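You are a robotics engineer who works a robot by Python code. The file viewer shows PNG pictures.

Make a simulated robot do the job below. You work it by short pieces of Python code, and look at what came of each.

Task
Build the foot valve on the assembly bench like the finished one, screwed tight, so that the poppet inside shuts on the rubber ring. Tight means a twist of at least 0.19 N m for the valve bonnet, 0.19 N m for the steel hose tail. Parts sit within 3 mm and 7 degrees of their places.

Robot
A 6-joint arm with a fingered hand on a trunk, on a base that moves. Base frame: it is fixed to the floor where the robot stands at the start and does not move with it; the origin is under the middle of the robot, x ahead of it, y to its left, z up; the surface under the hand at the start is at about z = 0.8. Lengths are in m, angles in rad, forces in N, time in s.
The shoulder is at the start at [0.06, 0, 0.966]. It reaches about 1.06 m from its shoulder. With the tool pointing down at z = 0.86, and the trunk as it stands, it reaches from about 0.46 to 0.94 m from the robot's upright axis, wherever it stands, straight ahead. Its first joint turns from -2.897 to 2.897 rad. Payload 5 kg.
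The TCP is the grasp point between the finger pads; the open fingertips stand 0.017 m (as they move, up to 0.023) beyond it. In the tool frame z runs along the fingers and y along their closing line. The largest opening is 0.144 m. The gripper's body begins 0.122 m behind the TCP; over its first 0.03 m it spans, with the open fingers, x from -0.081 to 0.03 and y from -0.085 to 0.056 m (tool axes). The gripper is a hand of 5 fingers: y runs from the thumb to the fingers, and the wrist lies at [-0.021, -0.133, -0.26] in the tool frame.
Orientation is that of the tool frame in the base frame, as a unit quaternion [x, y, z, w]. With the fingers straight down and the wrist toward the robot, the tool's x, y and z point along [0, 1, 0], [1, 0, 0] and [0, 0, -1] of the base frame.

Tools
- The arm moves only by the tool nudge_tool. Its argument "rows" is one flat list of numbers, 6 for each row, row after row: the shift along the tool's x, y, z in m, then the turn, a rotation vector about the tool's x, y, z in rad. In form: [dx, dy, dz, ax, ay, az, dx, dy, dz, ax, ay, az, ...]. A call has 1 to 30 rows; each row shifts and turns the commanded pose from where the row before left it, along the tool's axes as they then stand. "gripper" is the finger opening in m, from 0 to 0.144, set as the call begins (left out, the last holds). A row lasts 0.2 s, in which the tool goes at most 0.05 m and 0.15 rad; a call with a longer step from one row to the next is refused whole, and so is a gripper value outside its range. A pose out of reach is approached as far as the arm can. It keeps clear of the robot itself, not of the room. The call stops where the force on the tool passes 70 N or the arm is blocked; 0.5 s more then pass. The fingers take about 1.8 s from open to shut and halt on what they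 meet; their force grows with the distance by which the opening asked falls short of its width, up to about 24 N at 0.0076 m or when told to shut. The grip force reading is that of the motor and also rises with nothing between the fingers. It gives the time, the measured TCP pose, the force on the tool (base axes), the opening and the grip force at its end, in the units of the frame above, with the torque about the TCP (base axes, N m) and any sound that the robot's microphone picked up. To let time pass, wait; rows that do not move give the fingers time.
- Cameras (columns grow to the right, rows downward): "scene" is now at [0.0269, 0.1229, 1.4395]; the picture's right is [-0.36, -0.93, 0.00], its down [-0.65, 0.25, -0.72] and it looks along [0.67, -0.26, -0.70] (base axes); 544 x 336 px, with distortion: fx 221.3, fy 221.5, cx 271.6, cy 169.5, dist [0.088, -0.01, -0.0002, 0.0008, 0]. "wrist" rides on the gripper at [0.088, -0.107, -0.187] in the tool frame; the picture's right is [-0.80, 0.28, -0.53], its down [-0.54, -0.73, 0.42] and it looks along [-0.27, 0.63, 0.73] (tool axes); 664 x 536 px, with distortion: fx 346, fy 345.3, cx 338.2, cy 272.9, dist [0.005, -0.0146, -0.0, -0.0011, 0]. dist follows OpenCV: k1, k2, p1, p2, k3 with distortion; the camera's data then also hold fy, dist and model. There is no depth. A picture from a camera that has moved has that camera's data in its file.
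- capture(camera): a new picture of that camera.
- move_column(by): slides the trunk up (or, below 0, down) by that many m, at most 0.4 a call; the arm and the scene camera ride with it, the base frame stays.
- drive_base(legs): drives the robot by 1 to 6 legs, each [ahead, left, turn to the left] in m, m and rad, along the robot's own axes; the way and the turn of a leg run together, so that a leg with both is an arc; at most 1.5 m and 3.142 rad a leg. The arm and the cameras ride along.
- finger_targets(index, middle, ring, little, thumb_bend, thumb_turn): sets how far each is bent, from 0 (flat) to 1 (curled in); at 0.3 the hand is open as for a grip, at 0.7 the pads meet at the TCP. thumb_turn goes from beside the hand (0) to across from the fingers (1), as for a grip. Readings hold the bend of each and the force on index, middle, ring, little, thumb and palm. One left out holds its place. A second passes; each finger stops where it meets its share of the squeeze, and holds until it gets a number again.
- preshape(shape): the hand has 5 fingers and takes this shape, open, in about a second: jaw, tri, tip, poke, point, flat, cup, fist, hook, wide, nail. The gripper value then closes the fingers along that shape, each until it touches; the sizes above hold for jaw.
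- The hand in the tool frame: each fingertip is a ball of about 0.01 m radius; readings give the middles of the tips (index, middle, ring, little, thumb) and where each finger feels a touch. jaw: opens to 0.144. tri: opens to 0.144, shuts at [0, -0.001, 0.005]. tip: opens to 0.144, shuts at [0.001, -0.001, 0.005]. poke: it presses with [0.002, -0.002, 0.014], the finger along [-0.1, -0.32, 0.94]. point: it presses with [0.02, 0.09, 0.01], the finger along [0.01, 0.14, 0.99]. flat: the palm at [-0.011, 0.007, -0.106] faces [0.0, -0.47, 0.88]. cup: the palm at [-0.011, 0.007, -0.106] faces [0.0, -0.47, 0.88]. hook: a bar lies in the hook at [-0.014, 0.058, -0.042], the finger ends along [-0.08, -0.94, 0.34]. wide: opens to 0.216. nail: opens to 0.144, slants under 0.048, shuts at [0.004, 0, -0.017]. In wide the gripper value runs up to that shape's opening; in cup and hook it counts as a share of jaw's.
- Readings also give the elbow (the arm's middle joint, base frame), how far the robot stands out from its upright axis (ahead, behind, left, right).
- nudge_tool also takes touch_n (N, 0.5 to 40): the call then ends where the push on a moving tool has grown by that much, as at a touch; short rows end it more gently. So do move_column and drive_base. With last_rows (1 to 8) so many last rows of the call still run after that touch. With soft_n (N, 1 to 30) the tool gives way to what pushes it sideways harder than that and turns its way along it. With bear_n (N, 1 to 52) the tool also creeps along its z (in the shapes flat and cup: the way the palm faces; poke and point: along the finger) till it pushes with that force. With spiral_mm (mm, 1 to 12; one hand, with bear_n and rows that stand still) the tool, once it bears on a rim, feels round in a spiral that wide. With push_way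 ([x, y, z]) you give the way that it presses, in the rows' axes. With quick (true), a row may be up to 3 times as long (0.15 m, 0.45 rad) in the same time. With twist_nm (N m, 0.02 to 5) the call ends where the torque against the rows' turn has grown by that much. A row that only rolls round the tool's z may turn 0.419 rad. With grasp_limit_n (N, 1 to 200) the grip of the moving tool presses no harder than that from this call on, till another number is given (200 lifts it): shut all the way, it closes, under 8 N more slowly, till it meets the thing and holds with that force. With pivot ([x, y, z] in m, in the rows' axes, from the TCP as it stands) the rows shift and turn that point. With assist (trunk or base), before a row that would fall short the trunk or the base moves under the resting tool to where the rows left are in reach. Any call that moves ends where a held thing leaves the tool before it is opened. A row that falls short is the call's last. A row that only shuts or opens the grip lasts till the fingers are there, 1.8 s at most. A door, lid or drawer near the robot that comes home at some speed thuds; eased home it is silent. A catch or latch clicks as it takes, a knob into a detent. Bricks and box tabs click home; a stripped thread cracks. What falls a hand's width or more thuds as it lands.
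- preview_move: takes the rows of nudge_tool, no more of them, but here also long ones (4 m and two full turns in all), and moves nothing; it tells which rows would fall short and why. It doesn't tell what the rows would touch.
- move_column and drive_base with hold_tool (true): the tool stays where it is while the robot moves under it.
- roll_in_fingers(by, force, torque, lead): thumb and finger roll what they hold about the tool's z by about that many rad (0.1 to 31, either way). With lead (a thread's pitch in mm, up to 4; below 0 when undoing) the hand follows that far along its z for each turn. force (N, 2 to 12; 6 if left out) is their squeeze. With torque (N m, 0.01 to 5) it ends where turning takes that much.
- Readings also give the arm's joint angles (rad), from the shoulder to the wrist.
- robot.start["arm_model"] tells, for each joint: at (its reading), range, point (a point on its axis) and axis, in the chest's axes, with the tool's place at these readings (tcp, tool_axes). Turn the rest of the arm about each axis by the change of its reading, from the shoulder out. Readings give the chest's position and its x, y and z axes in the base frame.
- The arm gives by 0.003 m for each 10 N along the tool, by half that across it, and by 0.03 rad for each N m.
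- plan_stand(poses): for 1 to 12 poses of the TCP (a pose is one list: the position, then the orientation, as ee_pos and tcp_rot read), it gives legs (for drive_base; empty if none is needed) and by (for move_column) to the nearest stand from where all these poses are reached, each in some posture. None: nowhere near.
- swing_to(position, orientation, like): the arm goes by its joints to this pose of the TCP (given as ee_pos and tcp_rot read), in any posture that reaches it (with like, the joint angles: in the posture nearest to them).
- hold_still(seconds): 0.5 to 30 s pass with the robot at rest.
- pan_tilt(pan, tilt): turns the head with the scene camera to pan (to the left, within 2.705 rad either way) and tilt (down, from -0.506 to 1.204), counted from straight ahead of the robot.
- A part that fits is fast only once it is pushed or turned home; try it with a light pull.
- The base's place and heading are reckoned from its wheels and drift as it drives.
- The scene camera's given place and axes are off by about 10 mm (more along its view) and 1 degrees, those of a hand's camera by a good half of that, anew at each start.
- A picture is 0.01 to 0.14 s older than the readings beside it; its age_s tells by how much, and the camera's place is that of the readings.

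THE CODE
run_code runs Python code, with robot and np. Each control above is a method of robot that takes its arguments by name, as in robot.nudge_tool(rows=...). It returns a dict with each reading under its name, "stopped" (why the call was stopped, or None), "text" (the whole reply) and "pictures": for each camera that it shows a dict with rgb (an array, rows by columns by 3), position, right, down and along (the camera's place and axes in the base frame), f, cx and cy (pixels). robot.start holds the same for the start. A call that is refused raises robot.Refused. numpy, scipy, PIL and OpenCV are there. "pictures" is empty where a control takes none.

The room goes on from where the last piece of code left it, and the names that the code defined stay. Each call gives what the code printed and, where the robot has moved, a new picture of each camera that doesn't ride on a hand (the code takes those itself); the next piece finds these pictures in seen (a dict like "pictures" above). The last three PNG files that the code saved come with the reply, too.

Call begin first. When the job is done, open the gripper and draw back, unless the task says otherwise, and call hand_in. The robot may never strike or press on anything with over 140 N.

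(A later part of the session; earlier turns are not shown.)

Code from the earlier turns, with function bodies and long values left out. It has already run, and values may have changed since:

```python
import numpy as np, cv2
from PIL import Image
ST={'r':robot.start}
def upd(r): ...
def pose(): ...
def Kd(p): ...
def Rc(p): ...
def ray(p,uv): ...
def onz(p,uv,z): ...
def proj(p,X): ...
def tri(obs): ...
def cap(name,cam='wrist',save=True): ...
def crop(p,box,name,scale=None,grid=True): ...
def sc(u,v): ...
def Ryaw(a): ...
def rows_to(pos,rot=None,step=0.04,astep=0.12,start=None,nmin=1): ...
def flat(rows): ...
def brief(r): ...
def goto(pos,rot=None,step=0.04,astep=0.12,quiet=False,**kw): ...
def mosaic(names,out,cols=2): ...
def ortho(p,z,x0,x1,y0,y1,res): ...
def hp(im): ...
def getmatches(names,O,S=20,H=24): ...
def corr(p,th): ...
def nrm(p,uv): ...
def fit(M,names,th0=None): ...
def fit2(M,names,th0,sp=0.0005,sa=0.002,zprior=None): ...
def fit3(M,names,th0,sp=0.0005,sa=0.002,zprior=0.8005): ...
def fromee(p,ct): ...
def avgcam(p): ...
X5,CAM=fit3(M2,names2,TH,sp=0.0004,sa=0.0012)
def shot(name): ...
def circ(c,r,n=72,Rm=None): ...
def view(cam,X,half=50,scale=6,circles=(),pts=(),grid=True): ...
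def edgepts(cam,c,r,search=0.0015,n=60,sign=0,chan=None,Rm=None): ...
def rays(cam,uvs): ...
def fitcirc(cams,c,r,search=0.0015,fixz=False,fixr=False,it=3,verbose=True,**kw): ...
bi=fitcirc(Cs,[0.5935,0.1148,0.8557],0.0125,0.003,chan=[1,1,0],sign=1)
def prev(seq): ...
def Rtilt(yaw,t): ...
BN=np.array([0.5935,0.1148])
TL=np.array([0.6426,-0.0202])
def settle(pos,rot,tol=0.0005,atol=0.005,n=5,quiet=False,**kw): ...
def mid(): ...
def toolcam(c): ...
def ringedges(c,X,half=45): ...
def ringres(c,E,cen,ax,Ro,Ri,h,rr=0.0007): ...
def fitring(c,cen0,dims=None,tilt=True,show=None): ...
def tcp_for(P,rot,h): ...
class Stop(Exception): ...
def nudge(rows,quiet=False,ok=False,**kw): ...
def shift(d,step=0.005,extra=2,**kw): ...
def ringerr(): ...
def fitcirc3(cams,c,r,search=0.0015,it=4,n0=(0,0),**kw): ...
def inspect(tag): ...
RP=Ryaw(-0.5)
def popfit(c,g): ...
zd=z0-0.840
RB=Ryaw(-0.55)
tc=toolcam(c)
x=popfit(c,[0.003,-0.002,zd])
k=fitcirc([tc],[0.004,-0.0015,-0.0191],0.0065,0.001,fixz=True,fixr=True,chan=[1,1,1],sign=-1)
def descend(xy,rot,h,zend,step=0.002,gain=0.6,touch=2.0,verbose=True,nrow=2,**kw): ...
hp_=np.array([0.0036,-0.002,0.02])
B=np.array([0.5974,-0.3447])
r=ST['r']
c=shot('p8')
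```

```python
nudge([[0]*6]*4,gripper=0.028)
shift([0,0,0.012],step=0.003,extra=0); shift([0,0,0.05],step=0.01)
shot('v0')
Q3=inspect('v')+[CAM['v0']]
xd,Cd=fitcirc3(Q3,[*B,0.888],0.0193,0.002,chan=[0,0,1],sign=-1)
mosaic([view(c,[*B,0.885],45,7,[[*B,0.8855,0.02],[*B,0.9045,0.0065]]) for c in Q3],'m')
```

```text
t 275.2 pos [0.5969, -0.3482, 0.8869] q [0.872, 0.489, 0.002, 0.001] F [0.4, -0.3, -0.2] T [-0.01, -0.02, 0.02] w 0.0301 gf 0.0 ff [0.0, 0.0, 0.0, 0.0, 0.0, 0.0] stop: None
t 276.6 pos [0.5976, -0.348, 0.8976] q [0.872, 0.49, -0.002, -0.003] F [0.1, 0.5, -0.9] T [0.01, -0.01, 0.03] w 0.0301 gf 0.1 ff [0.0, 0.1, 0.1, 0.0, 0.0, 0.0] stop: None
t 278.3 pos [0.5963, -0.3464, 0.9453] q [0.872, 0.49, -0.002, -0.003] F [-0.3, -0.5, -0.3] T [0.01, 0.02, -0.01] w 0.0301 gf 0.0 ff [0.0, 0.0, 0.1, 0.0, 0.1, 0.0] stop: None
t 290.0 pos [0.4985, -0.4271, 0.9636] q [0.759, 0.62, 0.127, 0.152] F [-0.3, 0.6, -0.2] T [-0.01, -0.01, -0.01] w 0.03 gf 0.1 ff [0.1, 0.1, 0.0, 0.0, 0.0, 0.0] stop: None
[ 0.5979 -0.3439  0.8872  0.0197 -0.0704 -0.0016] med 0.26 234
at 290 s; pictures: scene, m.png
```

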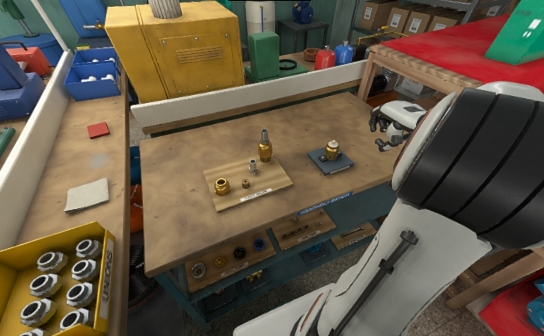

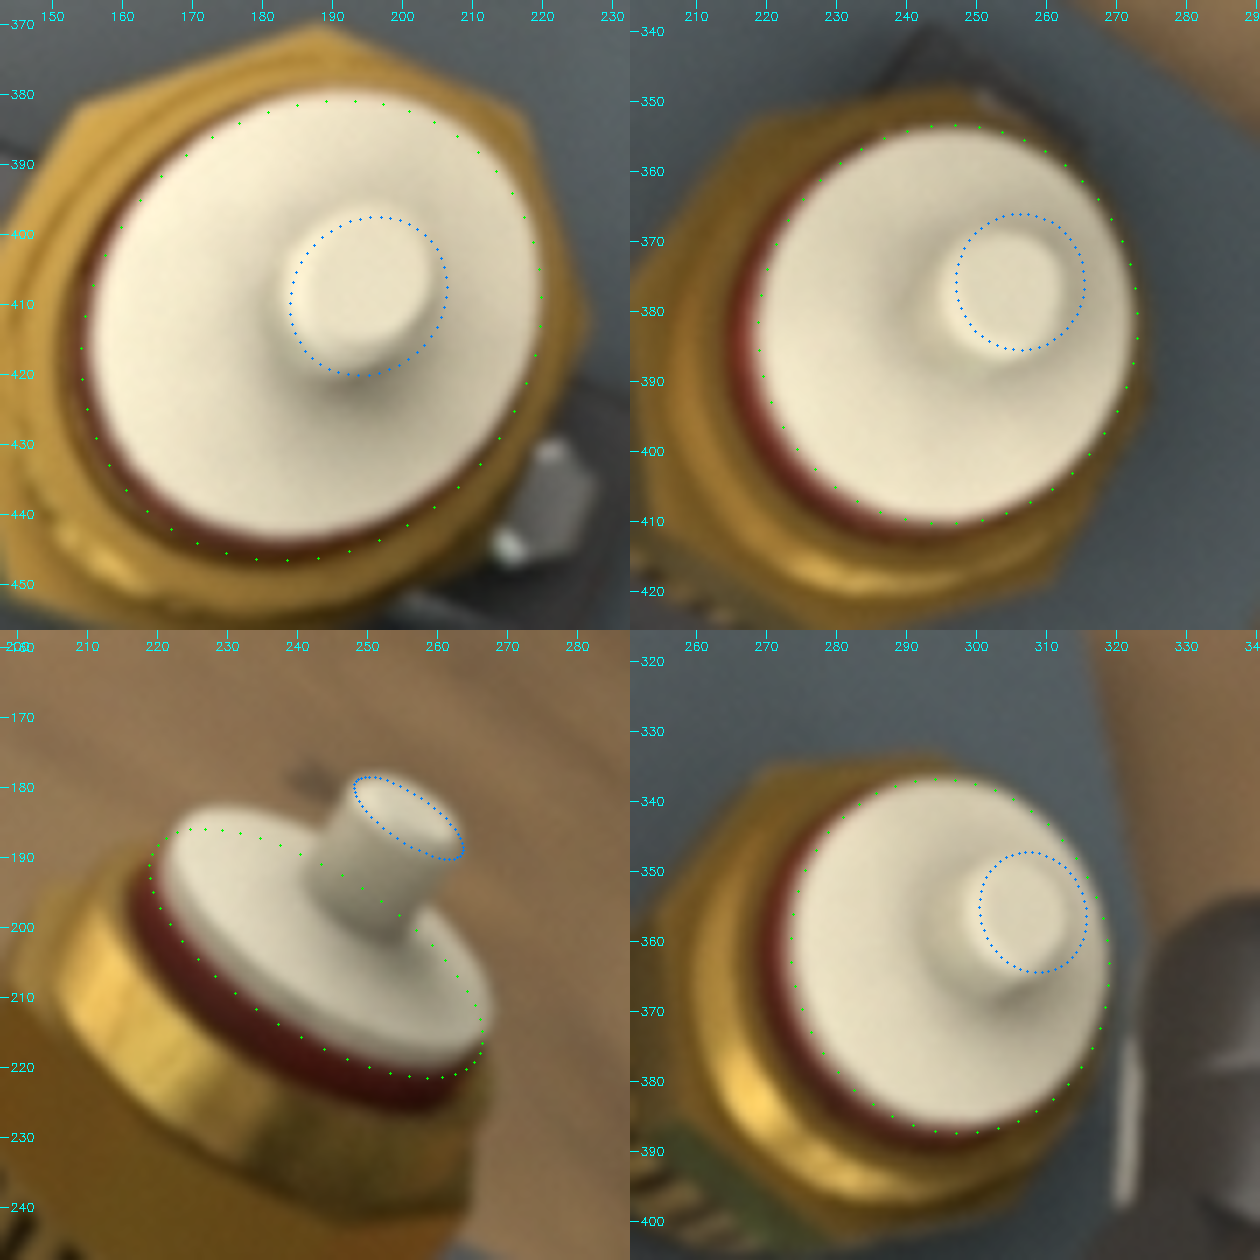

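```python
X,e=tri([(CAM['c5'],(337.5,219.5)),(CAM['c2'],(387.5,497)),(CAM['n30'] ,(95,238))]); print(X,e)
ft=fitcirc([CAM['c5'],CAM['c2'],CAM['n30']],X,0.009,0.002,chan=[1,1,1],sign=1)
FV=ft[:2]
def prof(xy,pr): return [[*xy,z,r] for z,r in pr]
def octa(xy,z,r,a0,n=8):
    a=a0+np.arange(n+1)*2*np.pi/n; V=np.c_[xy[0]+r*np.cos(a),xy[1]+r*np.sin(a),np.full(n+1,z)]
    return np.vstack([np.linspace(V[i],V[i+1],8) for i in range(n)])
def sideview(c,xy,z0,z1,w=0.045,res=0.00015):
    d=np.array(xy)-c['position'][:2]; d/=np.linalg.norm(d); s=np.array([d[1],-d[0]])
    us=np.arange(-w,w,res); zs=np.arange(z1,z0,-res); U,Z=np.meshgrid(us,zs)
    P=np.stack([xy[0]+U*s[0],xy[1]+U*s[1],Z],-1).reshape(-1,3)
    uv=proj(c,P).reshape(*U.shape,2).astype(np.float32)
    im=np.ascontiguousarray(cv2.remap(c['rgb'],uv[...,0],uv[...,1],cv2.INTER_CUBIC))
    for z in np.arange(np.ceil(z0*100)/100,z1,0.01):
        y=int((z1-z)/res); cv2.line(im,(0,y),(im.shape[1],y),(0,255,255),1) if False else None
        for x in range(0,im.shape[1],12): im[min(y,im.shape[0]-1),x:x+2]=(0,255,255)
        cv2.putText(im,'%.2f'%z,(2,y-2),0,0.4,(0,255,255),1)
    for u in np.arange(-0.04,0.041,0.01):
        x=int((u+w)/res); im[::12,min(x,im.shape[1]-1)]=(0,255,255)
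    return im
mosaic([sideview(CAM['ps'],BN,0.79,0.87),sideview(CAM['ps'],TL,0.80,0.88),sideview(CAM['v3'],B,0.83,0.91)],'m',cols=3)
mosaic([sideview(CAM['c5'],FV,0.78,0.97,res=0.0002),sideview(CAM['c4'],FV,0.78,0.97,res=0.0002),sideview(CAM['r6'],FV,0.78,0.97,res=0.0002)],'m2',cols=3)
```

```text
[ 0.69300876 -0.08950665  0.95961683] [array([0.3, 0.3]), array([ 0.3, -1.1]), array([1.1, 0.5])]
[ 0.6927 -0.0893  0.9599  0.0091] med 0.14 180
at 290 s; pictures: m.png, m2.png
```

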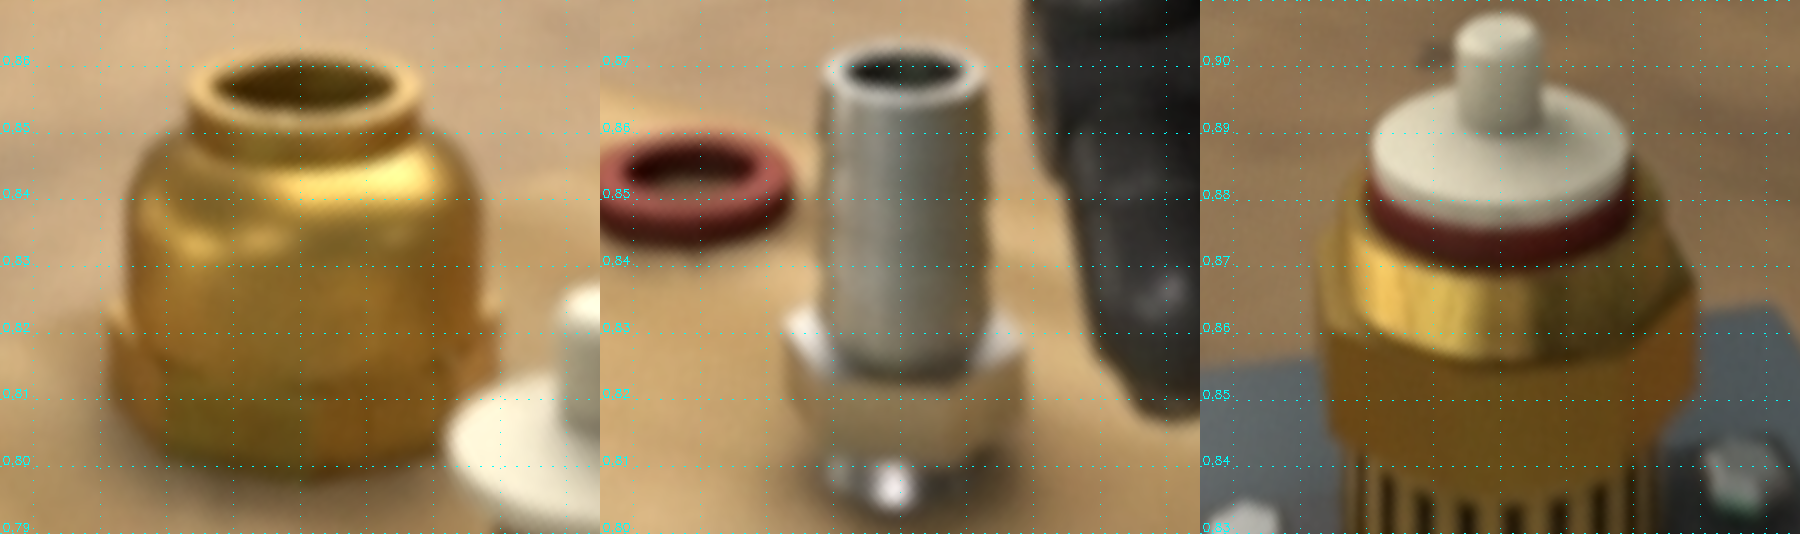

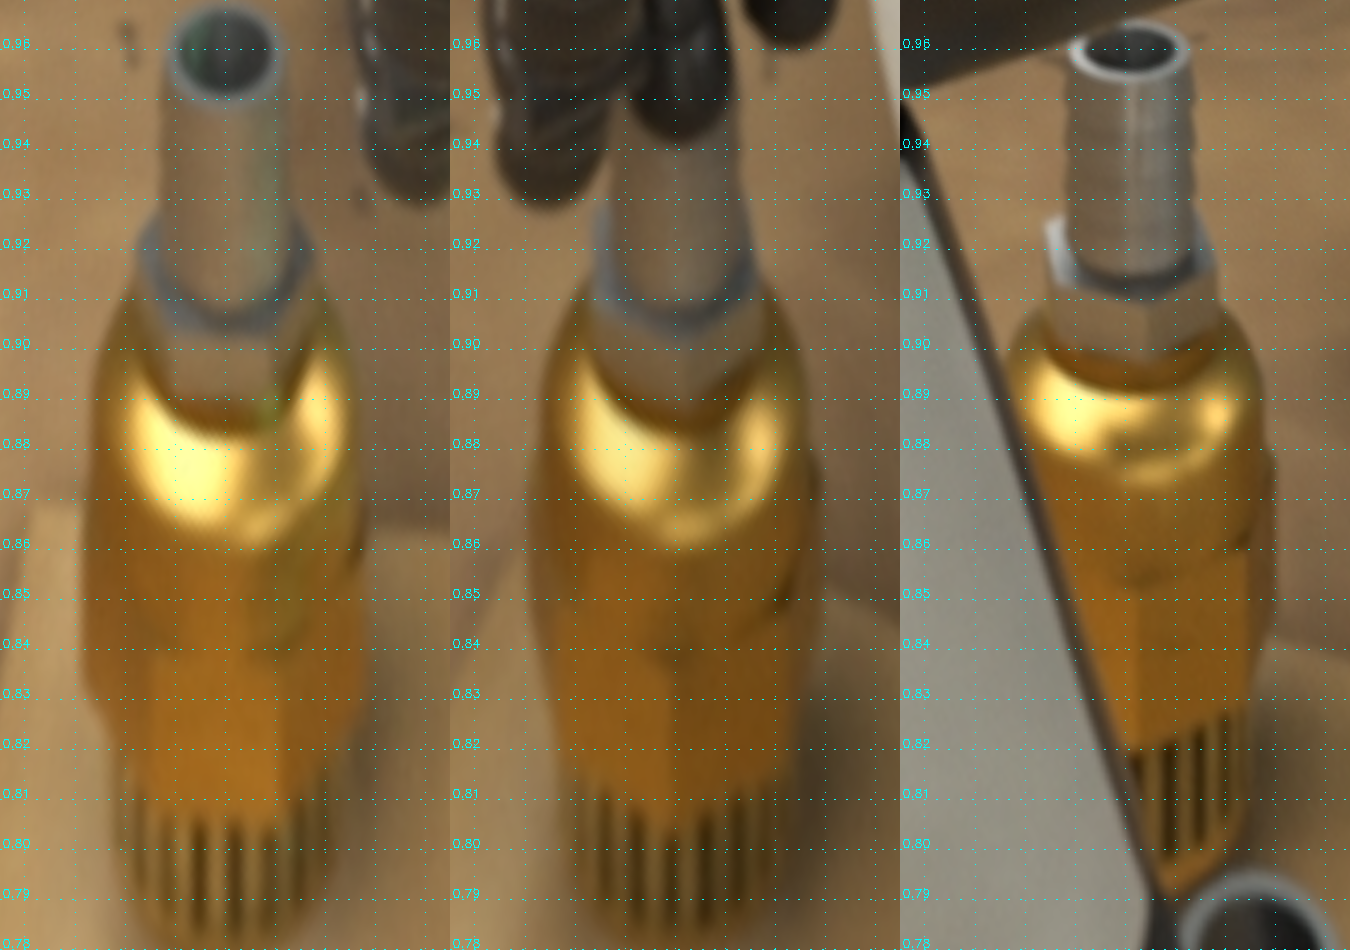

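```python
goto([0.57,-0.25,1.02],RP)
r=upd(robot.preshape(shape='tip'))
goto([*BN,1.0],RP,gripper=0.08)
goto([*BN,0.90],RP,step=0.02); nudge([[0]*6]*2)
c=shot('n0'); print(ST['r']['fingertips'],ST['r']['joint angles'])
x=fitcirc([c],bi[:3],bi[3],0.002,fixz=True,fixr=True,chan=[1,1,0],sign=1)
Image.fromarray(c['rgb']).save('w.png')
```

```text
t 291.4 pos [0.5725, -0.2519, 1.0176] q [0.86, 0.51, -0.003, 0.004] F [-0.1, 0.3, -0.2] T [0.02, 0.02, 0.02] w 0.03 gf 0.0 ff [0.1, 0.0, 0.0, 0.1, 0.1, 0.0] stop: None
t 295.8 pos [0.5905, 0.1131, 0.9997] q [0.859, 0.512, 0.0, -0.001] F [0.0, -0.6, 0.1] T [-0.02, 0.02, 0.0] w 0.0796 gf 0.0 ff [0.1, 0.0, 0.0, 0.1, 0.0, 0.0] stop: None
t 297.3 pos [0.5955, 0.1168, 0.9014] q [0.859, 0.512, -0.001, 0.0] F [0.7, 0.2, 0.0] T [-0.01, -0.02, 0.01] w 0.0796 gf 0.1 ff [0.0, 0.1, 0.1, 0.0, 0.1, 0.0] stop: None
t 297.7 pos [0.5954, 0.1168, 0.9017] q [0.859, 0.512, 0.0, -0.001] F [-0.5, -0.2, -0.2] T [-0.01, 0.02, 0.03] w 0.0796 gf 0.1 ff [0.0, 0.1, 0.0, 0.1, 0.0, 0.1] stop: None
[[-0.0003, 0.0504, 0.0063], [-0.0126, -0.0058, -0.0671], [-0.0358, -0.0107, -0.0784], [-0.0513, -0.0123, -0.0875], [-0.0001, -0.0506, 0.0041]] [-0.374, 0.049, 0.0, 2.0, -0.951, 0.908, 1.072]
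[0.5924 0.1154 0.8573 0.0136] med 0.33 62
at 298 s; pictures: scene, w.png
```

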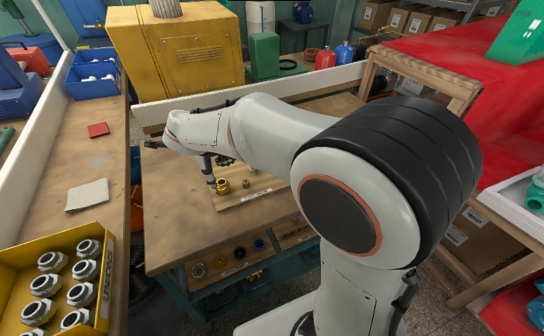

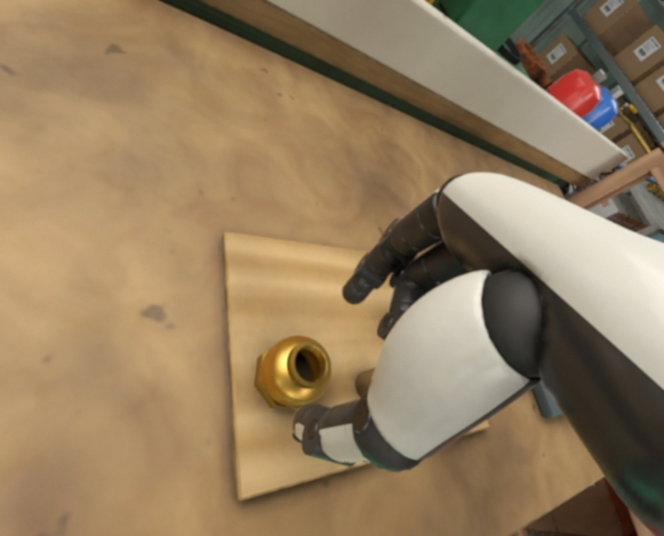

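```python
BN=np.array([0.5932,0.1150])
h0=np.array([0,0,0.005])
descend(BN,RP,h0,0.85,step=0.008,touch=3,verbose=False)
descend(BN,RP,h0,0.8385,step=0.003,touch=3)
c=shot('n1'); tc=toolcam(c); z0=pose()[0][2]
x=fitcirc([tc],[0,0,z0-0.8573],0.0136,0.002,fixz=True,fixr=True,chan=[1,1,0],sign=1)
Image.fromarray(view(tc,[0,0,0],80,6,[x,[*x[:3],0.0175]])).save('m.png'); print(mid())
```

```text
z 0.8453 e [ 0.2 -0.1] tilt [0. 0.] F [0.1, -0.1, 0.1] ff 0.0 0.1
 z 0.8421 e [-0.2 -0.3] tilt [0. 0.] F [0.5, -0.6, -0.2] ff 0.0 0.0
 z 0.8404 e [-0.9  1. ] tilt [0. 0.] F [-0.3, 1.0, -0.1] ff 0.0 0.0
 z 0.8374 e [ 0.2 -0.7] tilt [0. 0.] F [0.3, 0.0, 0.0] ff 0.0 0.0
[ 0.0011 -0.0016 -0.0199  0.0136] med 0.22 59
[-2.0e-04 -1.0e-04  5.2e-03]
at 307 s; pictures: scene, m.png
```

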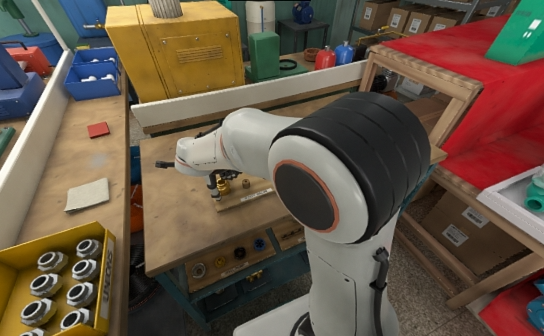

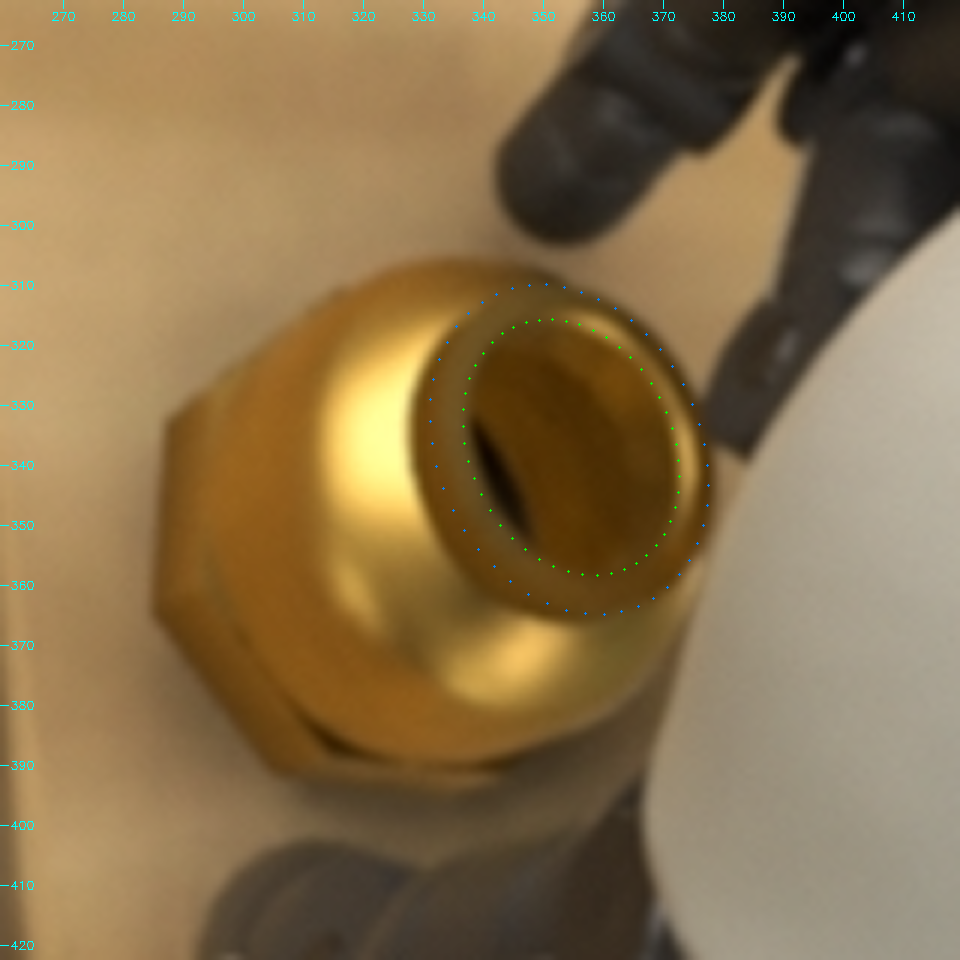

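```python
nudge([[0.0011,-0.0012,0,0,0,0]]+[[0]*6]*2)
r=nudge([[0]*6]*8,gripper=0.0,grasp_limit_n=12); print(r.get('touch'),r['fingertips'])
z0=pose()[0][2]; zb=z0-0.8573
def bonfit(name,z=None):
    c=shot(name); tc=toolcam(c); z=zb if z is None else z
    x=fitcirc([tc],[0,0,z],0.0136,0.002,fixz=True,fixr=True,chan=[1,1,0],sign=1)
    return view(tc,[0,0,0],65,5,[x,[*x[:3],0.0178],[*x[:2],z+0.0453,0.0298]]),x
im1,x=bonfit('n2')
r=nudge([[0,0,-0.002,0,0,0]]*4+[[0]*6]*3); print(r.get('touch'),r['fingertips'])
im2,x=bonfit('n3')
r=upd(robot.hold_still(seconds=5)); brief(r); print(r.get('touch'),r.get('mean force'))
im3,x=bonfit('n4')
mosaic([im1,im2,im3],'m')
```

```text
t 307.7 pos [0.5934, 0.1158, 0.8385] q [0.861, 0.509, 0.001, 0.0] F [0.6, 0.0, -1.1] T [-0.03, -0.03, 0.03] w 0.0796 gf 0.1 ff [0.0, 0.0, 0.1, 0.1, 0.0, 0.0] stop: None
t 310.9 pos [0.5934, 0.1157, 0.8381] q [0.861, 0.509, 0.0, 0.0] F [0.0, 0.4, 0.2] T [0.01, 0.02, 0.03] w 0.0501 gf 11.5 ff [11.4, 0.1, 0.0, 0.0, 11.6, 0.0] stop: None
[[0.0005, 0.0268, 0.006], None, None, None, [-0.0004, -0.0281, 0.0037]] [[0.0003, 0.0338, 0.0054], [-0.0123, -0.0042, -0.0828], [-0.0352, -0.0069, -0.0924], [-0.0517, -0.0081, -0.1004], [-0.0006, -0.0364, 0.0049]]
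[-0.0005 -0.0015 -0.0192  0.0136] med 0.23 54
t 312.4 pos [0.5935, 0.1154, 0.8462] q [0.861, 0.509, 0.001, 0.0] F [-0.3, 0.0, -2.0] T [-0.03, 0.01, -0.03] w 0.0501 gf 12.0 ff [11.5, 0.1, 0.0, 0.1, 11.4, 0.1] stop: None
[[0.0009, 0.0269, 0.0052], None, None, None, [0.0005, -0.0282, 0.0044]] [[0.0003, 0.0338, 0.0054], [-0.0123, -0.0042, -0.0828], [-0.0352, -0.0069, -0.0924], [-0.0517, -0.0081, -0.1004], [-0.0006, -0.0364, 0.0049]]
[-0.0005 -0.0018 -0.0192  0.0136] med 0.22 51
t 317.4 pos [0.5935, 0.1155, 0.8461] q [0.861, 0.509, 0.0, 0.0] F [-0.4, 0.4, -2.4] T [-0.01, 0.02, 0.01] w 0.0501 gf 11.9 ff [11.5, 0.1, 0.1, 0.1, 11.3, 0.0] stop: None
[[0.0011, 0.0275, 0.0052], None, None, None, [0.0, -0.028, 0.0038]] [-0.09, -0.02, -2.01]
[-0.0005 -0.0017 -0.0192  0.0136] med 0.24 53
at 317 s; pictures: scene, m.png
```

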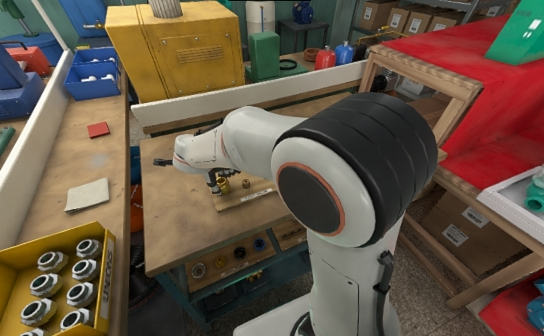

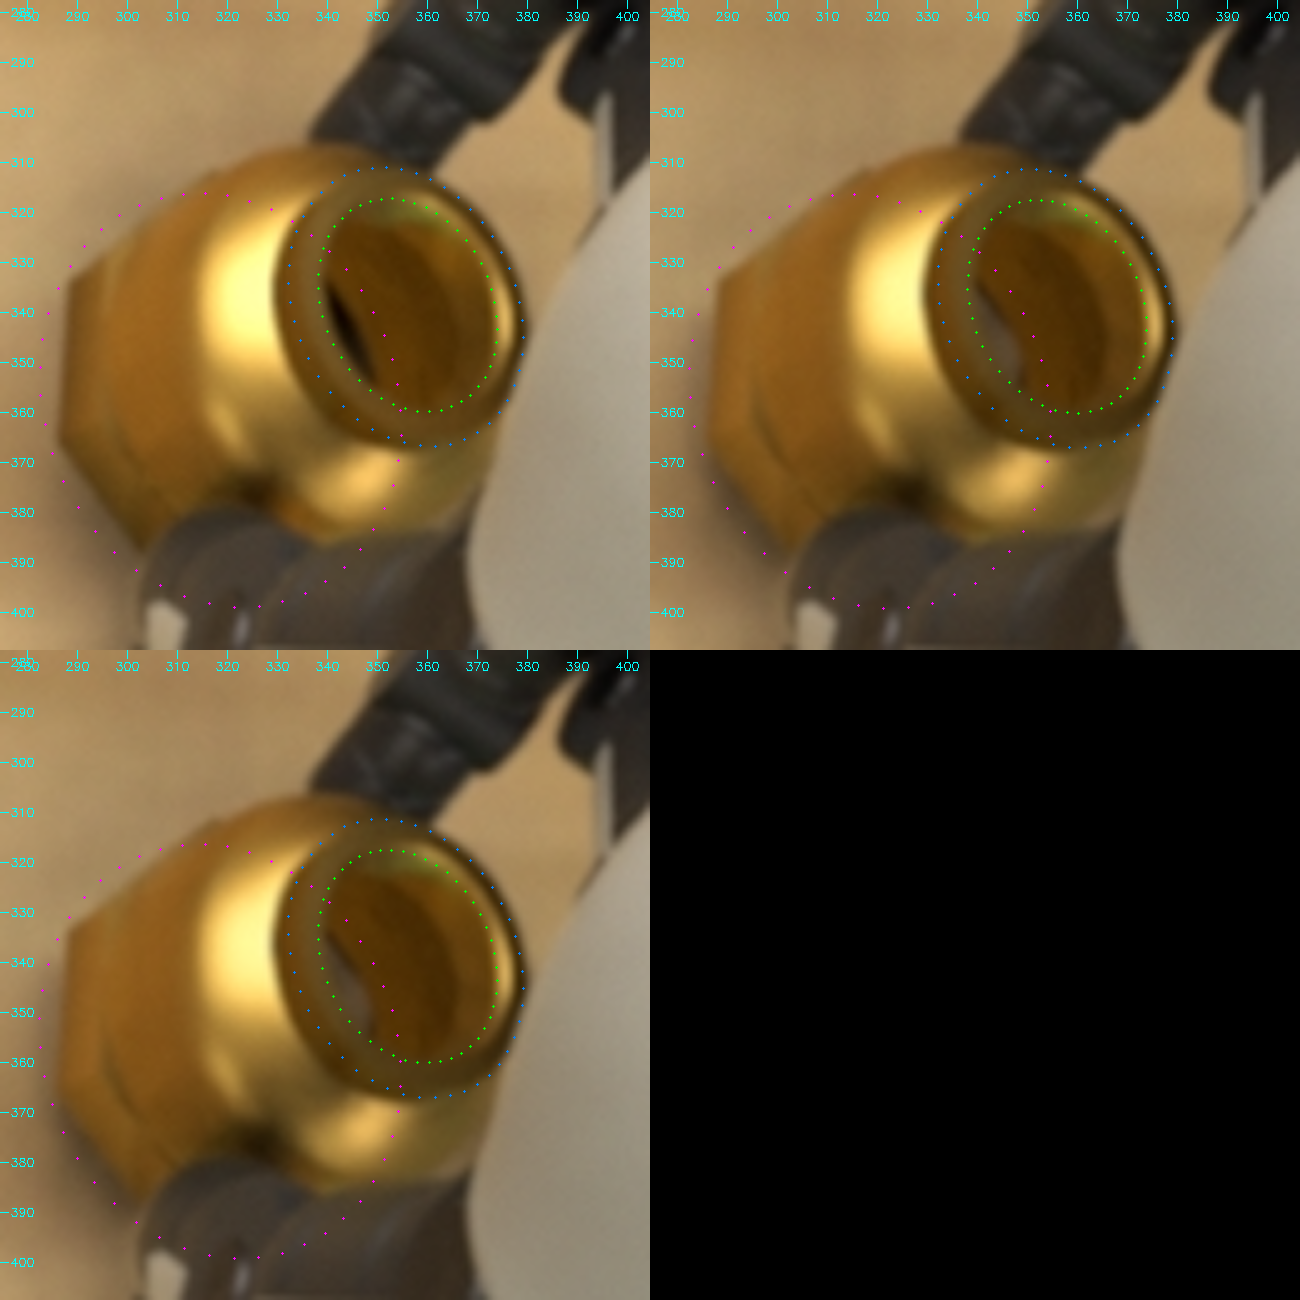

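```python
goto([0.59,0.115,0.965],RP,step=0.015)
goto([0.565,-0.05,0.97],RP,step=0.02)
goto([0.575,-0.22,0.97],RP,step=0.02)
goto([*B,0.965],RP,step=0.02)
RS=Ryaw(0.8)
goto([*B,0.96],RS,astep=0.1); nudge([[0]*6]*2); print(ST['r']['text'])
im1,x=bonfit('n5')
c=CAM['n5']; Image.fromarray(c['rgb']).save('w.png'); Image.fromarray(im1).save('m.png')
```

```text
t 319.4 pos [0.5875, 0.1144, 0.9647] q [0.859, 0.512, -0.001, 0.0] F [0.0, 0.1, -1.6] T [-0.02, -0.02, -0.03] w 0.0501 gf 11.3 ff [11.4, 0.0, 0.1, 0.0, 11.4, 0.0] stop: None
t 322.3 pos [0.5671, -0.0488, 0.9706] q [0.861, 0.509, 0.002, 0.003] F [0.0, 1.1, -2.4] T [0.02, 0.02, 0.01] w 0.0501 gf 12.2 ff [11.3, 0.1, 0.1, 0.0, 11.3, 0.1] stop: None
t 324.7 pos [0.5733, -0.2209, 0.9665] q [0.859, 0.512, -0.001, -0.002] F [-1.1, 0.7, -2.2] T [-0.04, -0.03, 0.02] w 0.0501 gf 12.5 ff [11.4, 0.0, 0.0, 0.0, 11.3, 0.0] stop: None
t 327.1 pos [0.6001, -0.3435, 0.9662] q [0.861, 0.509, 0.0, -0.002] F [-0.4, 0.1, -2.2] T [0.02, 0.0, -0.02] w 0.0501 gf 12.1 ff [11.4, 0.0, 0.0, 0.0, 11.2, 0.0] stop: None
t 330.5 pos [0.5968, -0.3449, 0.9609] q [0.375, 0.927, 0.002, 0.003] F [-0.3, -0.6, -1.3] T [0.0, 0.0, -0.01] w 0.0498 gf 11.3 ff [11.3, 0.0, 0.0, 0.1, 11.3, 0.0] stop: None
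t 331.0 pos [0.5968, -0.3447, 0.961] q [0.376, 0.927, 0.001, 0.001] F [-0.6, 0.2, -2.6] T [-0.01, -0.02, 0.03] w 0.0498 gf 11.9 ff [11.3, 0.1, 0.0, 0.1, 11.3, 0.0] stop: None
clock: 331.0
ee_pos: [0.5968, -0.3447, 0.961]
tcp_rot: [0.376, 0.927, 0.001, 0.001]
contact_force: [-0.6, 0.2, -2.6]
mean force: [0.09, 0.01, -1.67]
wrist_torque: [-0.01, -0.02, 0.03]
grip_width: 0.0498
gripper_force: 11.9
shape: tip
bend: [0.56, 1.0, 1.0, 1.0, 0.56, 1.0]
finger forces: [11.3, 0.1, 0.0, 0.1, 11.3, 0.0]
fingertips: [[0.0003, 0.0338, 0.0054], [-0.0126, -0.0029, -0.083], [-0.0359, -0.0078, -0.0928], [-0.0532, -0.0078, -0.1004], [0.0011, -0.036, 0.004]]
touch: [[0.0009, 0.0264, 0.0047], -, -, -, [0.0007, -0.0275, 0.0033]]
joint angles: [0.782, 0.602, 0.0, 1.094, 0.099, 1.778, -2.211]
elbow: [0.226, -0.1637, 1.2331]
joints allow a turn about the tool's z of: [3.491, -0.524]
trunk travel left (down, up): [-0.375, 0.215]
robot x, y, heading: [0.0029, 0.0037, 0.003]
stands out: [0.683, 0.319, 0.319, 0.518]
chest position: [-0.0, -0.0011, 0.9658]
chest axes: [[1.0, 0.0, -0.0012], [0.0, 1.0, 0.0009], [0.0012, -0.0009, 1.0]]
head pan, tilt: [-0.37, 0.773]
[-0.     -0.002  -0.0192  0.0136] med 0.26 52
at 331 s; pictures: scene, w.png, m.png
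```

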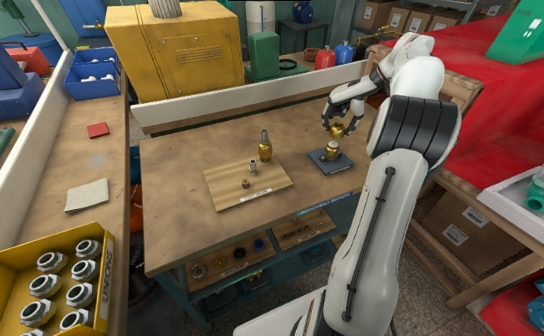

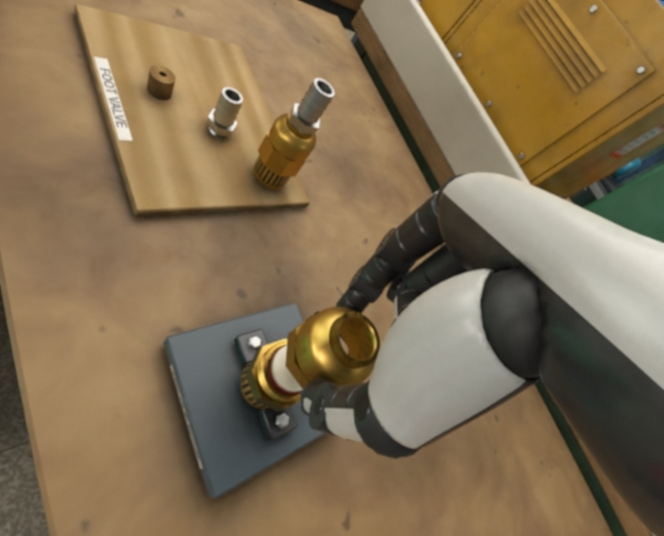

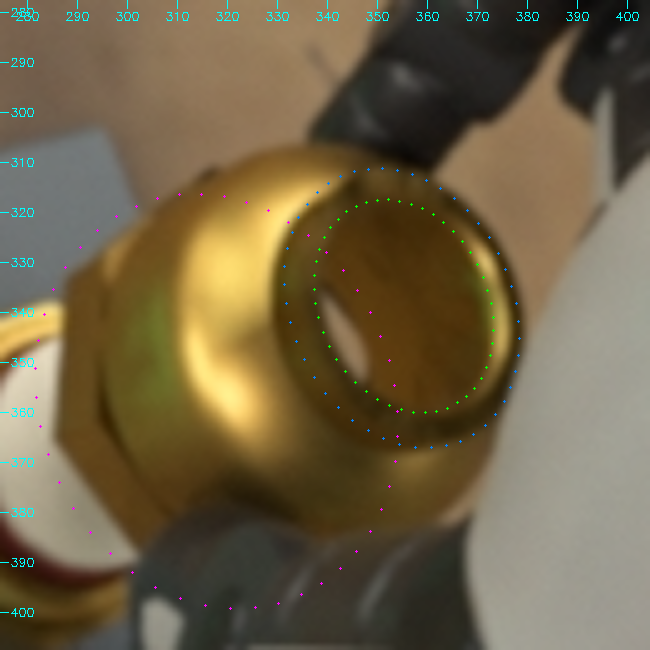

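```python
hb=np.array([0.0001,-0.0013,0.026])
descend(B,RS,hb,0.925,step=0.006,touch=3,verbose=False)
descend(B,RS,hb,0.912,step=0.003,touch=2.5)
descend(B,RS,hb,0.897,step=0.0015,touch=2.5)
im1,x=bonfit('n6'); c=CAM['n6']
mosaic([im1,view(c,[*B,0.885],65,5,[[*B,0.870,0.0298]])],'m')
```

```text
z 0.9197 e [ 0.2 -0.2] tilt [ 0.005 -0.004] F [0.7, 0.9, -2.7] ff 11.3 11.4
 z 0.9162 e [ 0.9 -0.1] tilt [ 0.006 -0.002] F [-0.2, 0.4, -2.6] ff 11.3 11.2
 z 0.9149 e [-2.1 -0.1] tilt [-0.003 -0.001] F [-0.2, 0.1, -2.4] ff 11.2 11.3
 z 0.9118 e [1.6 1.2] tilt [-0.003 -0.001] F [0.6, -0.2, -1.9] ff 11.3 11.3
 z 0.9095 e [-0.8  0.6] tilt [-0.003 -0.001] F [-0.1, 0.8, -1.8] ff 11.2 11.2
 z 0.9101 e [ 0.9 -1. ] tilt [-0.002  0.005] F [-0.3, -0.2, -3.0] ff 11.3 11.3
 z 0.9077 e [1.1 0.6] tilt [0.005 0.002] F [0.8, 0.1, -1.7] ff 11.3 11.4
 z 0.9062 e [ 0.8 -0.5] tilt [0.005 0.002] F [-0.8, 0.0, -2.6] ff 11.3 11.2
t 345.4 pos [0.5978, -0.3433, 0.9036] q [0.375, 0.927, 0.003, 0.0] F [3.7, 0.9, -4.2] T [-0.03, -0.05, 0.0] w 0.0494 gf 12.0 ff [12.7, 0.1, 0.1, 0.1, 10.1, 0.0] stop: stopped in row 2: the force on the tool changed by as much as was asked; the commanded pose now lies on the row's line, as far along as the tool got
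 z 0.9036 e [-0.5  0.7] tilt [-0.006  0.002] F [3.7, 0.9, -4.2] ff 12.7 10.1
[-0.0004 -0.0001 -0.0192  0.0136] med 0.53 56
at 345 s; pictures: scene, m.png
```

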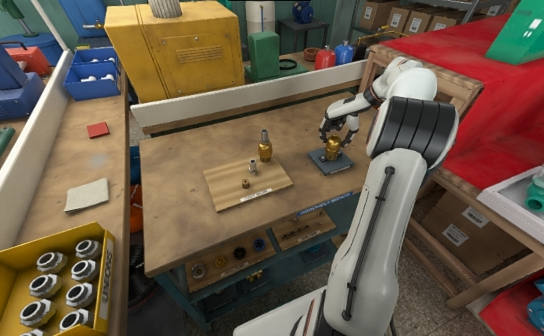

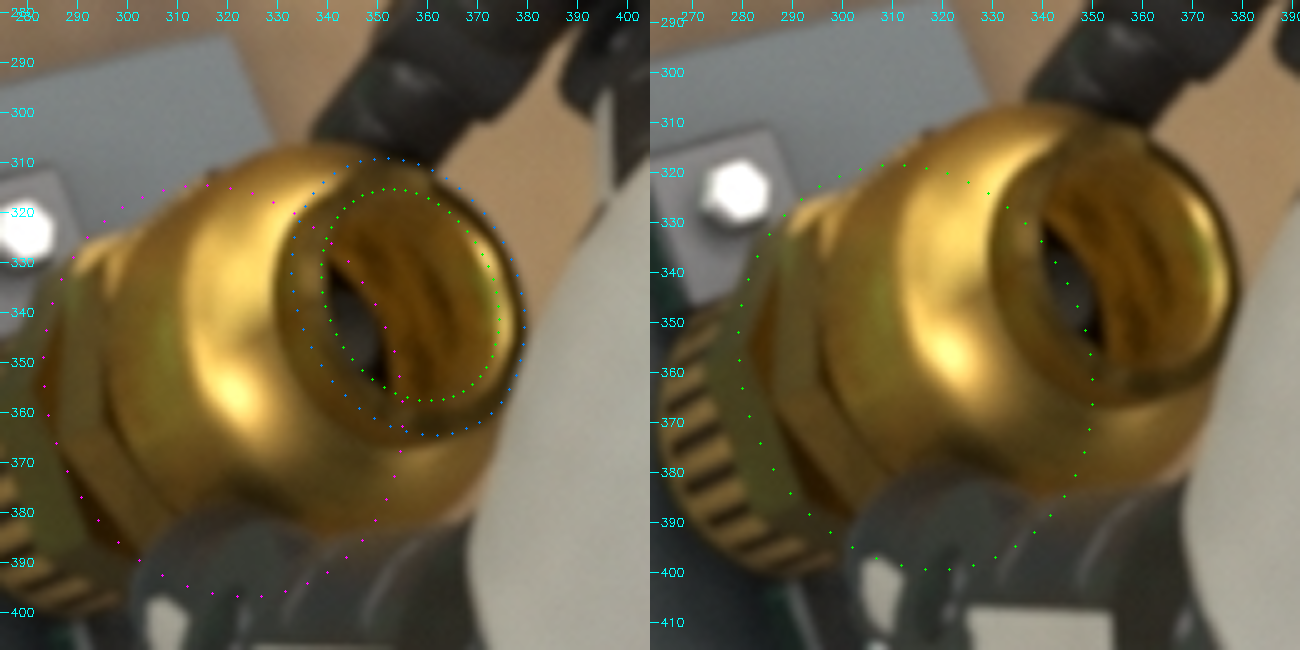

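```python
r=upd(robot.hold_still(seconds=1.5)); brief(r); print(r.get('mean force'),r.get('touch'))
r=nudge([[0]*6]*8,bear_n=3,soft_n=2); print(r['text'])
```

```text
t 346.9 pos [0.5978, -0.3433, 0.9036] q [0.375, 0.927, 0.003, 0.0] F [3.0, 0.5, -3.5] T [-0.03, 0.0, 0.0] w 0.0494 gf 11.8 ff [12.7, 0.1, 0.0, 0.1, 10.2, 0.0] stop: None
[3.13, 0.26, -3.35] [[0.0, 0.028, 0.0054], None, None, None, [0.0007, -0.0266, 0.0043]]
t 348.6 pos [0.598, -0.3432, 0.9031] q [0.376, 0.927, 0.001, 0.0] F [0.2, -0.6, 2.0] T [-0.03, 0.02, 0.02] w 0.0494 gf 12.2 ff [11.6, 0.0, 0.1, 0.0, 12.2, 0.0] stop: None
clock: 348.6
ee_pos: [0.598, -0.3432, 0.9031]
tcp_rot: [0.376, 0.927, 0.001, 0.0]
contact_force: [0.2, -0.6, 2.0]
mean force: [1.72, -0.28, 1.21]
wrist_torque: [-0.03, 0.02, 0.02]
grip_width: 0.0494
gripper_force: 12.2
shape: tip
bend: [0.56, 1.0, 1.0, 1.0, 0.56, 1.0]
finger forces: [11.6, 0.0, 0.1, 0.0, 12.2, 0.0]
fingertips: [[0.0002, 0.0345, 0.0052], [-0.0126, -0.0029, -0.083], [-0.0371, -0.0061, -0.0931], [-0.0532, -0.0078, -0.1004], [-0.0002, -0.0357, 0.0048]]
touch: [[-0.0002, 0.0272, 0.0062], -, -, -, [0.0001, -0.0275, 0.0043]]
joint angles: [0.78, 0.623, 0.0, 1.204, 0.173, 1.641, -2.231]
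elbow: [0.2287, -0.1682, 1.2316]
joints allow a turn about the tool's z of: [1.222, -0.524]
trunk travel left (down, up): [-0.375, 0.215]
robot x, y, heading: [0.0029, 0.0037, 0.003]
stands out: [0.684, 0.319, 0.319, 0.518]
chest position: [-0.0001, -0.0011, 0.9658]
chest axes: [[1.0, -0.0001, -0.001], [0.0001, 1.0, 0.0009], [0.001, -0.0009, 1.0]]
head pan, tilt: [-0.37, 0.773]
at 349 s; pictures: scene
```

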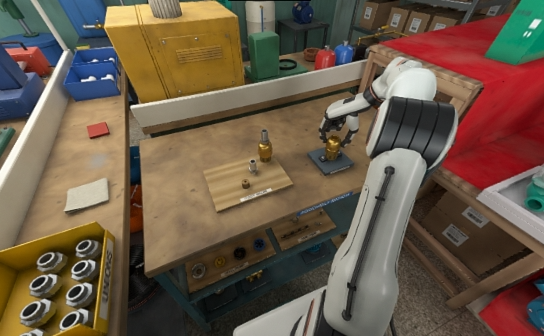

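```python
def yaw_now():
    v=pose()[1].apply([0,1,0]); return float(np.arctan2(v[1],v[0]))
def turn(a,step=0.1,piv=(0,-0.001,0),**kw):
    n=int(np.ceil(abs(a)/step))
    r=nudge([[0,0,0,0,0,a/n]]*n,pivot=list(piv),**kw)
    print('   yaw',round(yaw_now(),3),r.get('touch'),r['joint angles'])
    return r
for i in range(2):
    r=turn(0.55,bear_n=4,twist_nm=0.15)
    if r['stopped']: break
im1,x=bonfit('n7'); c=CAM['n7']
mosaic([im1,view(c,[*B,0.885],65,5,[[*B,0.870,0.0298]])],'m')
```

```text
t 350.2 pos [0.598, -0.343, 0.9023] q [0.613, 0.79, 0.003, -0.002] F [2.9, -0.1, 1.3] T [0.01, -0.05, 0.03] w 0.0497 gf 12.5 ff [13.2, 0.1, 0.0, 0.0, 10.6, 0.0] stop: None
   yaw 0.251 [[0.0004, 0.0278, 0.0054], None, None, None, [-0.0006, -0.0265, 0.0042]] [0.768, 0.41, 0.0, 1.529, 0.384, 1.117, -1.658]
t 351.8 pos [0.5984, -0.3435, 0.9021] q [0.806, 0.592, 0.0, -0.001] F [0.8, 1.6, 2.2] T [0.0, -0.08, 0.03] w 0.0497 gf 11.9 ff [12.4, 0.1, 0.0, 0.0, 11.6, 0.1] stop: None
   yaw -0.304 [[0.0007, 0.0284, 0.0061], None, None, None, [-0.0003, -0.0275, 0.0036]] [0.677, 0.258, 0.0, 1.738, 0.248, 0.665, -0.831]
[-0.0001 -0.0008 -0.0192  0.0136] med 0.29 58
at 352 s; pictures: scene, m.png
```

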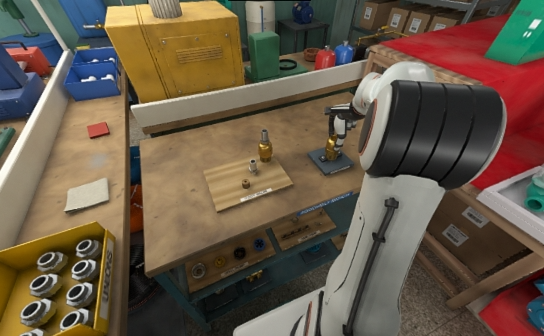

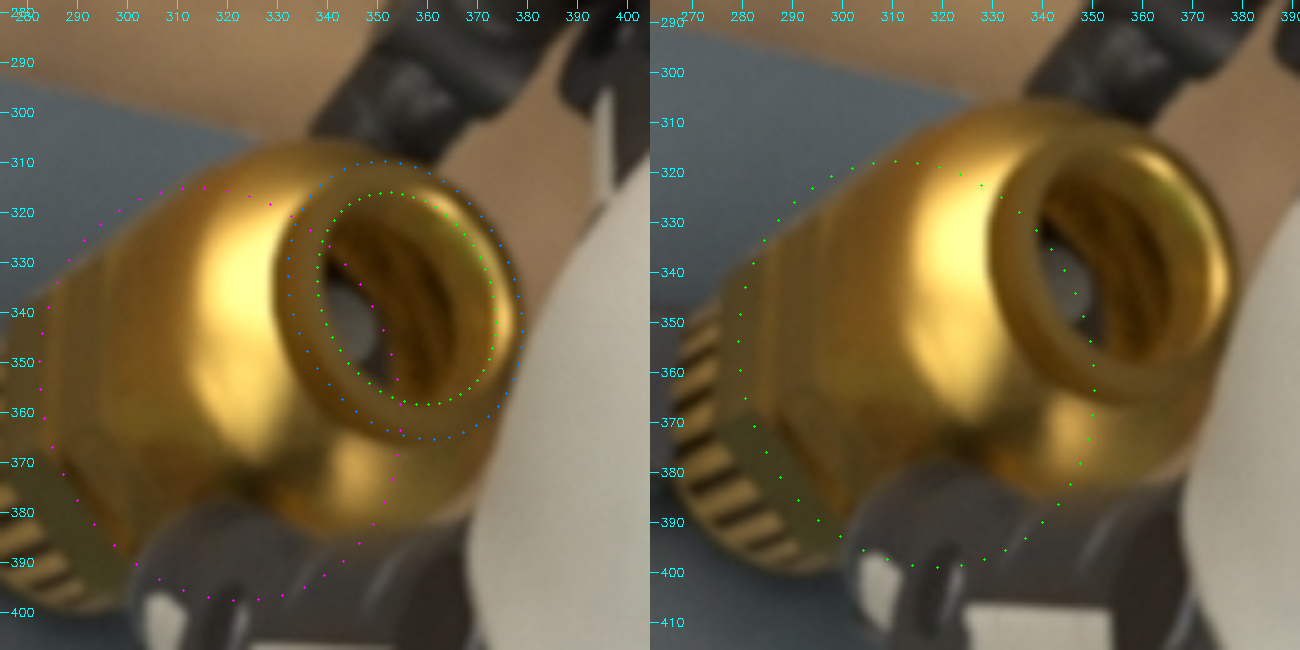

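```python
print(robot.preview_move(rows=flat([[0,0,0,0,0,0.2]]*10))['text'])
for i in range(3):
    r=turn(0.55,bear_n=4,twist_nm=0.15)
    if r['stopped']: break
im1,x=bonfit('n8'); c=CAM['n8']
mosaic([im1,view(c,[*B,0.885],65,5,[[*B,0.870,0.0298]])],'m')
```

```text
every row is in reach
fingertips at the last pose, as now bent (base frame): [[0.575, -0.371, 0.895], [0.591, -0.335, 0.984], [0.575, -0.316, 0.994], [0.564, -0.303, 1.002], [0.621, -0.319, 0.897]]
t 353.5 pos [0.598, -0.3431, 0.9011] q [0.936, 0.351, 0.003, -0.001] F [2.6, 0.8, 1.0] T [0.01, -0.02, 0.05] w 0.0498 gf 12.2 ff [12.6, 0.0, 0.0, 0.0, 10.9, 0.0] stop: None
   yaw -0.853 [[0.0, 0.0269, 0.006], None, None, None, [0.0012, -0.0267, 0.0038]] [0.539, 0.22, 0.0, 1.791, -0.52, 0.621, 0.412]
t 355.1 pos [0.5981, -0.3444, 0.9021] q [0.997, 0.083, 0.001, 0.0] F [4.6, 2.4, 2.3] T [-0.02, -0.05, 0.06] w 0.0505 gf 12.2 ff [11.0, 0.0, 0.0, 0.0, 12.1, 0.0] stop: None
   yaw -1.405 [[0.0006, 0.0269, 0.005], None, None, None, [0.0008, -0.028, 0.0043]] [0.415, 0.312, 0.0, 1.669, -0.977, 1.049, 1.08]
t 356.7 pos [0.5977, -0.3445, 0.9019] q [0.982, -0.188, 0.002, 0.002] F [4.5, 0.7, 1.8] T [0.01, -0.02, 0.01] w 0.0509 gf 11.7 ff [10.9, 0.0, 0.1, 0.1, 12.5, 0.0] stop: None
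   yaw -1.949 [[0.0013, 0.026, 0.0052], None, None, None, [0.0015, -0.0284, 0.0041]] [0.358, 0.492, 0.0, 1.41, -1.136, 1.567, 1.335]
[ 0.0003 -0.0023 -0.0192  0.0136] med 0.22 50
at 357 s; pictures: scene, m.png
```

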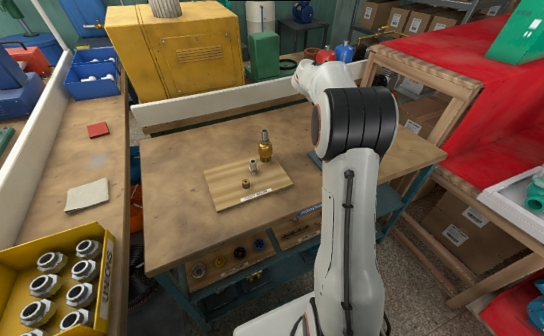

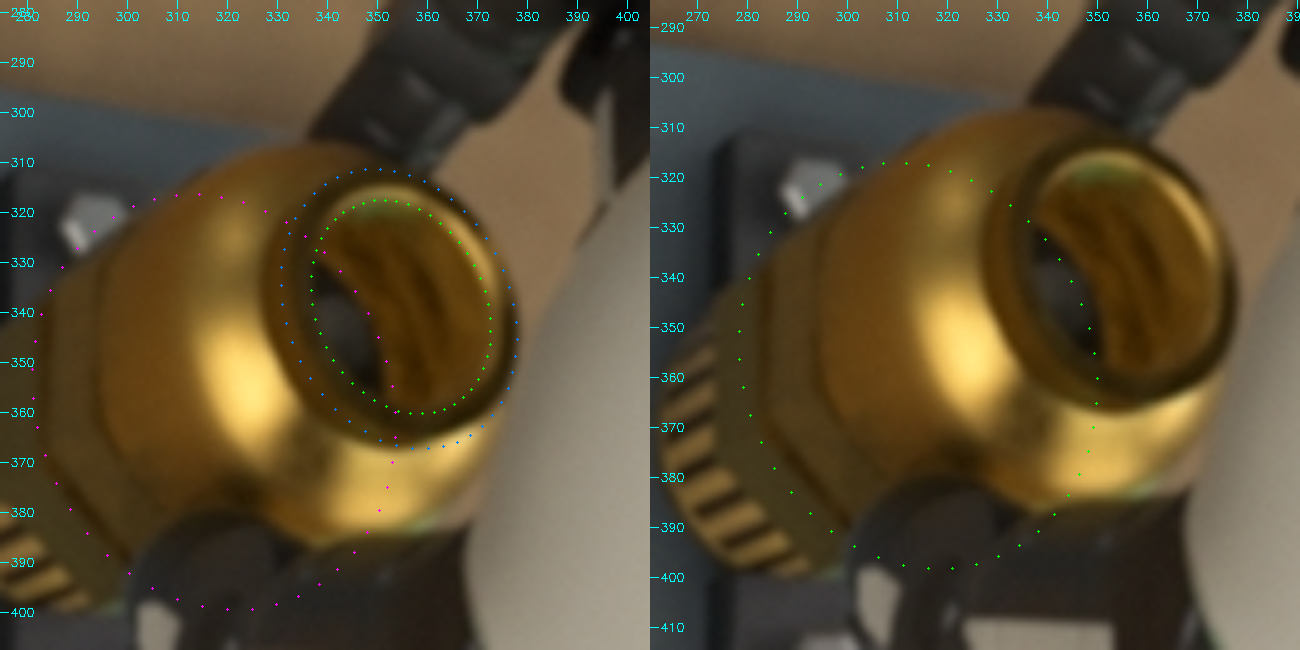

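```python
r=nudge([[0,0,-0.0005,0,0,0]]*10,touch_n=7); 
r=upd(robot.hold_still(seconds=1)); print(r['ee_pos'],r['mean force'])
```

```text
t 359.4 pos [0.5977, -0.3447, 0.9023] q [0.982, -0.19, -0.001, 0.0] F [4.0, -0.4, -2.3] T [-0.02, -0.05, -0.07] w 0.0505 gf 12.3 ff [10.7, 0.1, 0.0, 0.1, 11.9, 0.1] stop: stopped in row 10: the force on the tool changed by as much as was asked; the commanded pose now lies on the row's line, as far along as the tool got
[0.5976, -0.3446, 0.9023] [5.19, -1.19, -1.78]
at 360 s; pictures: scene
```

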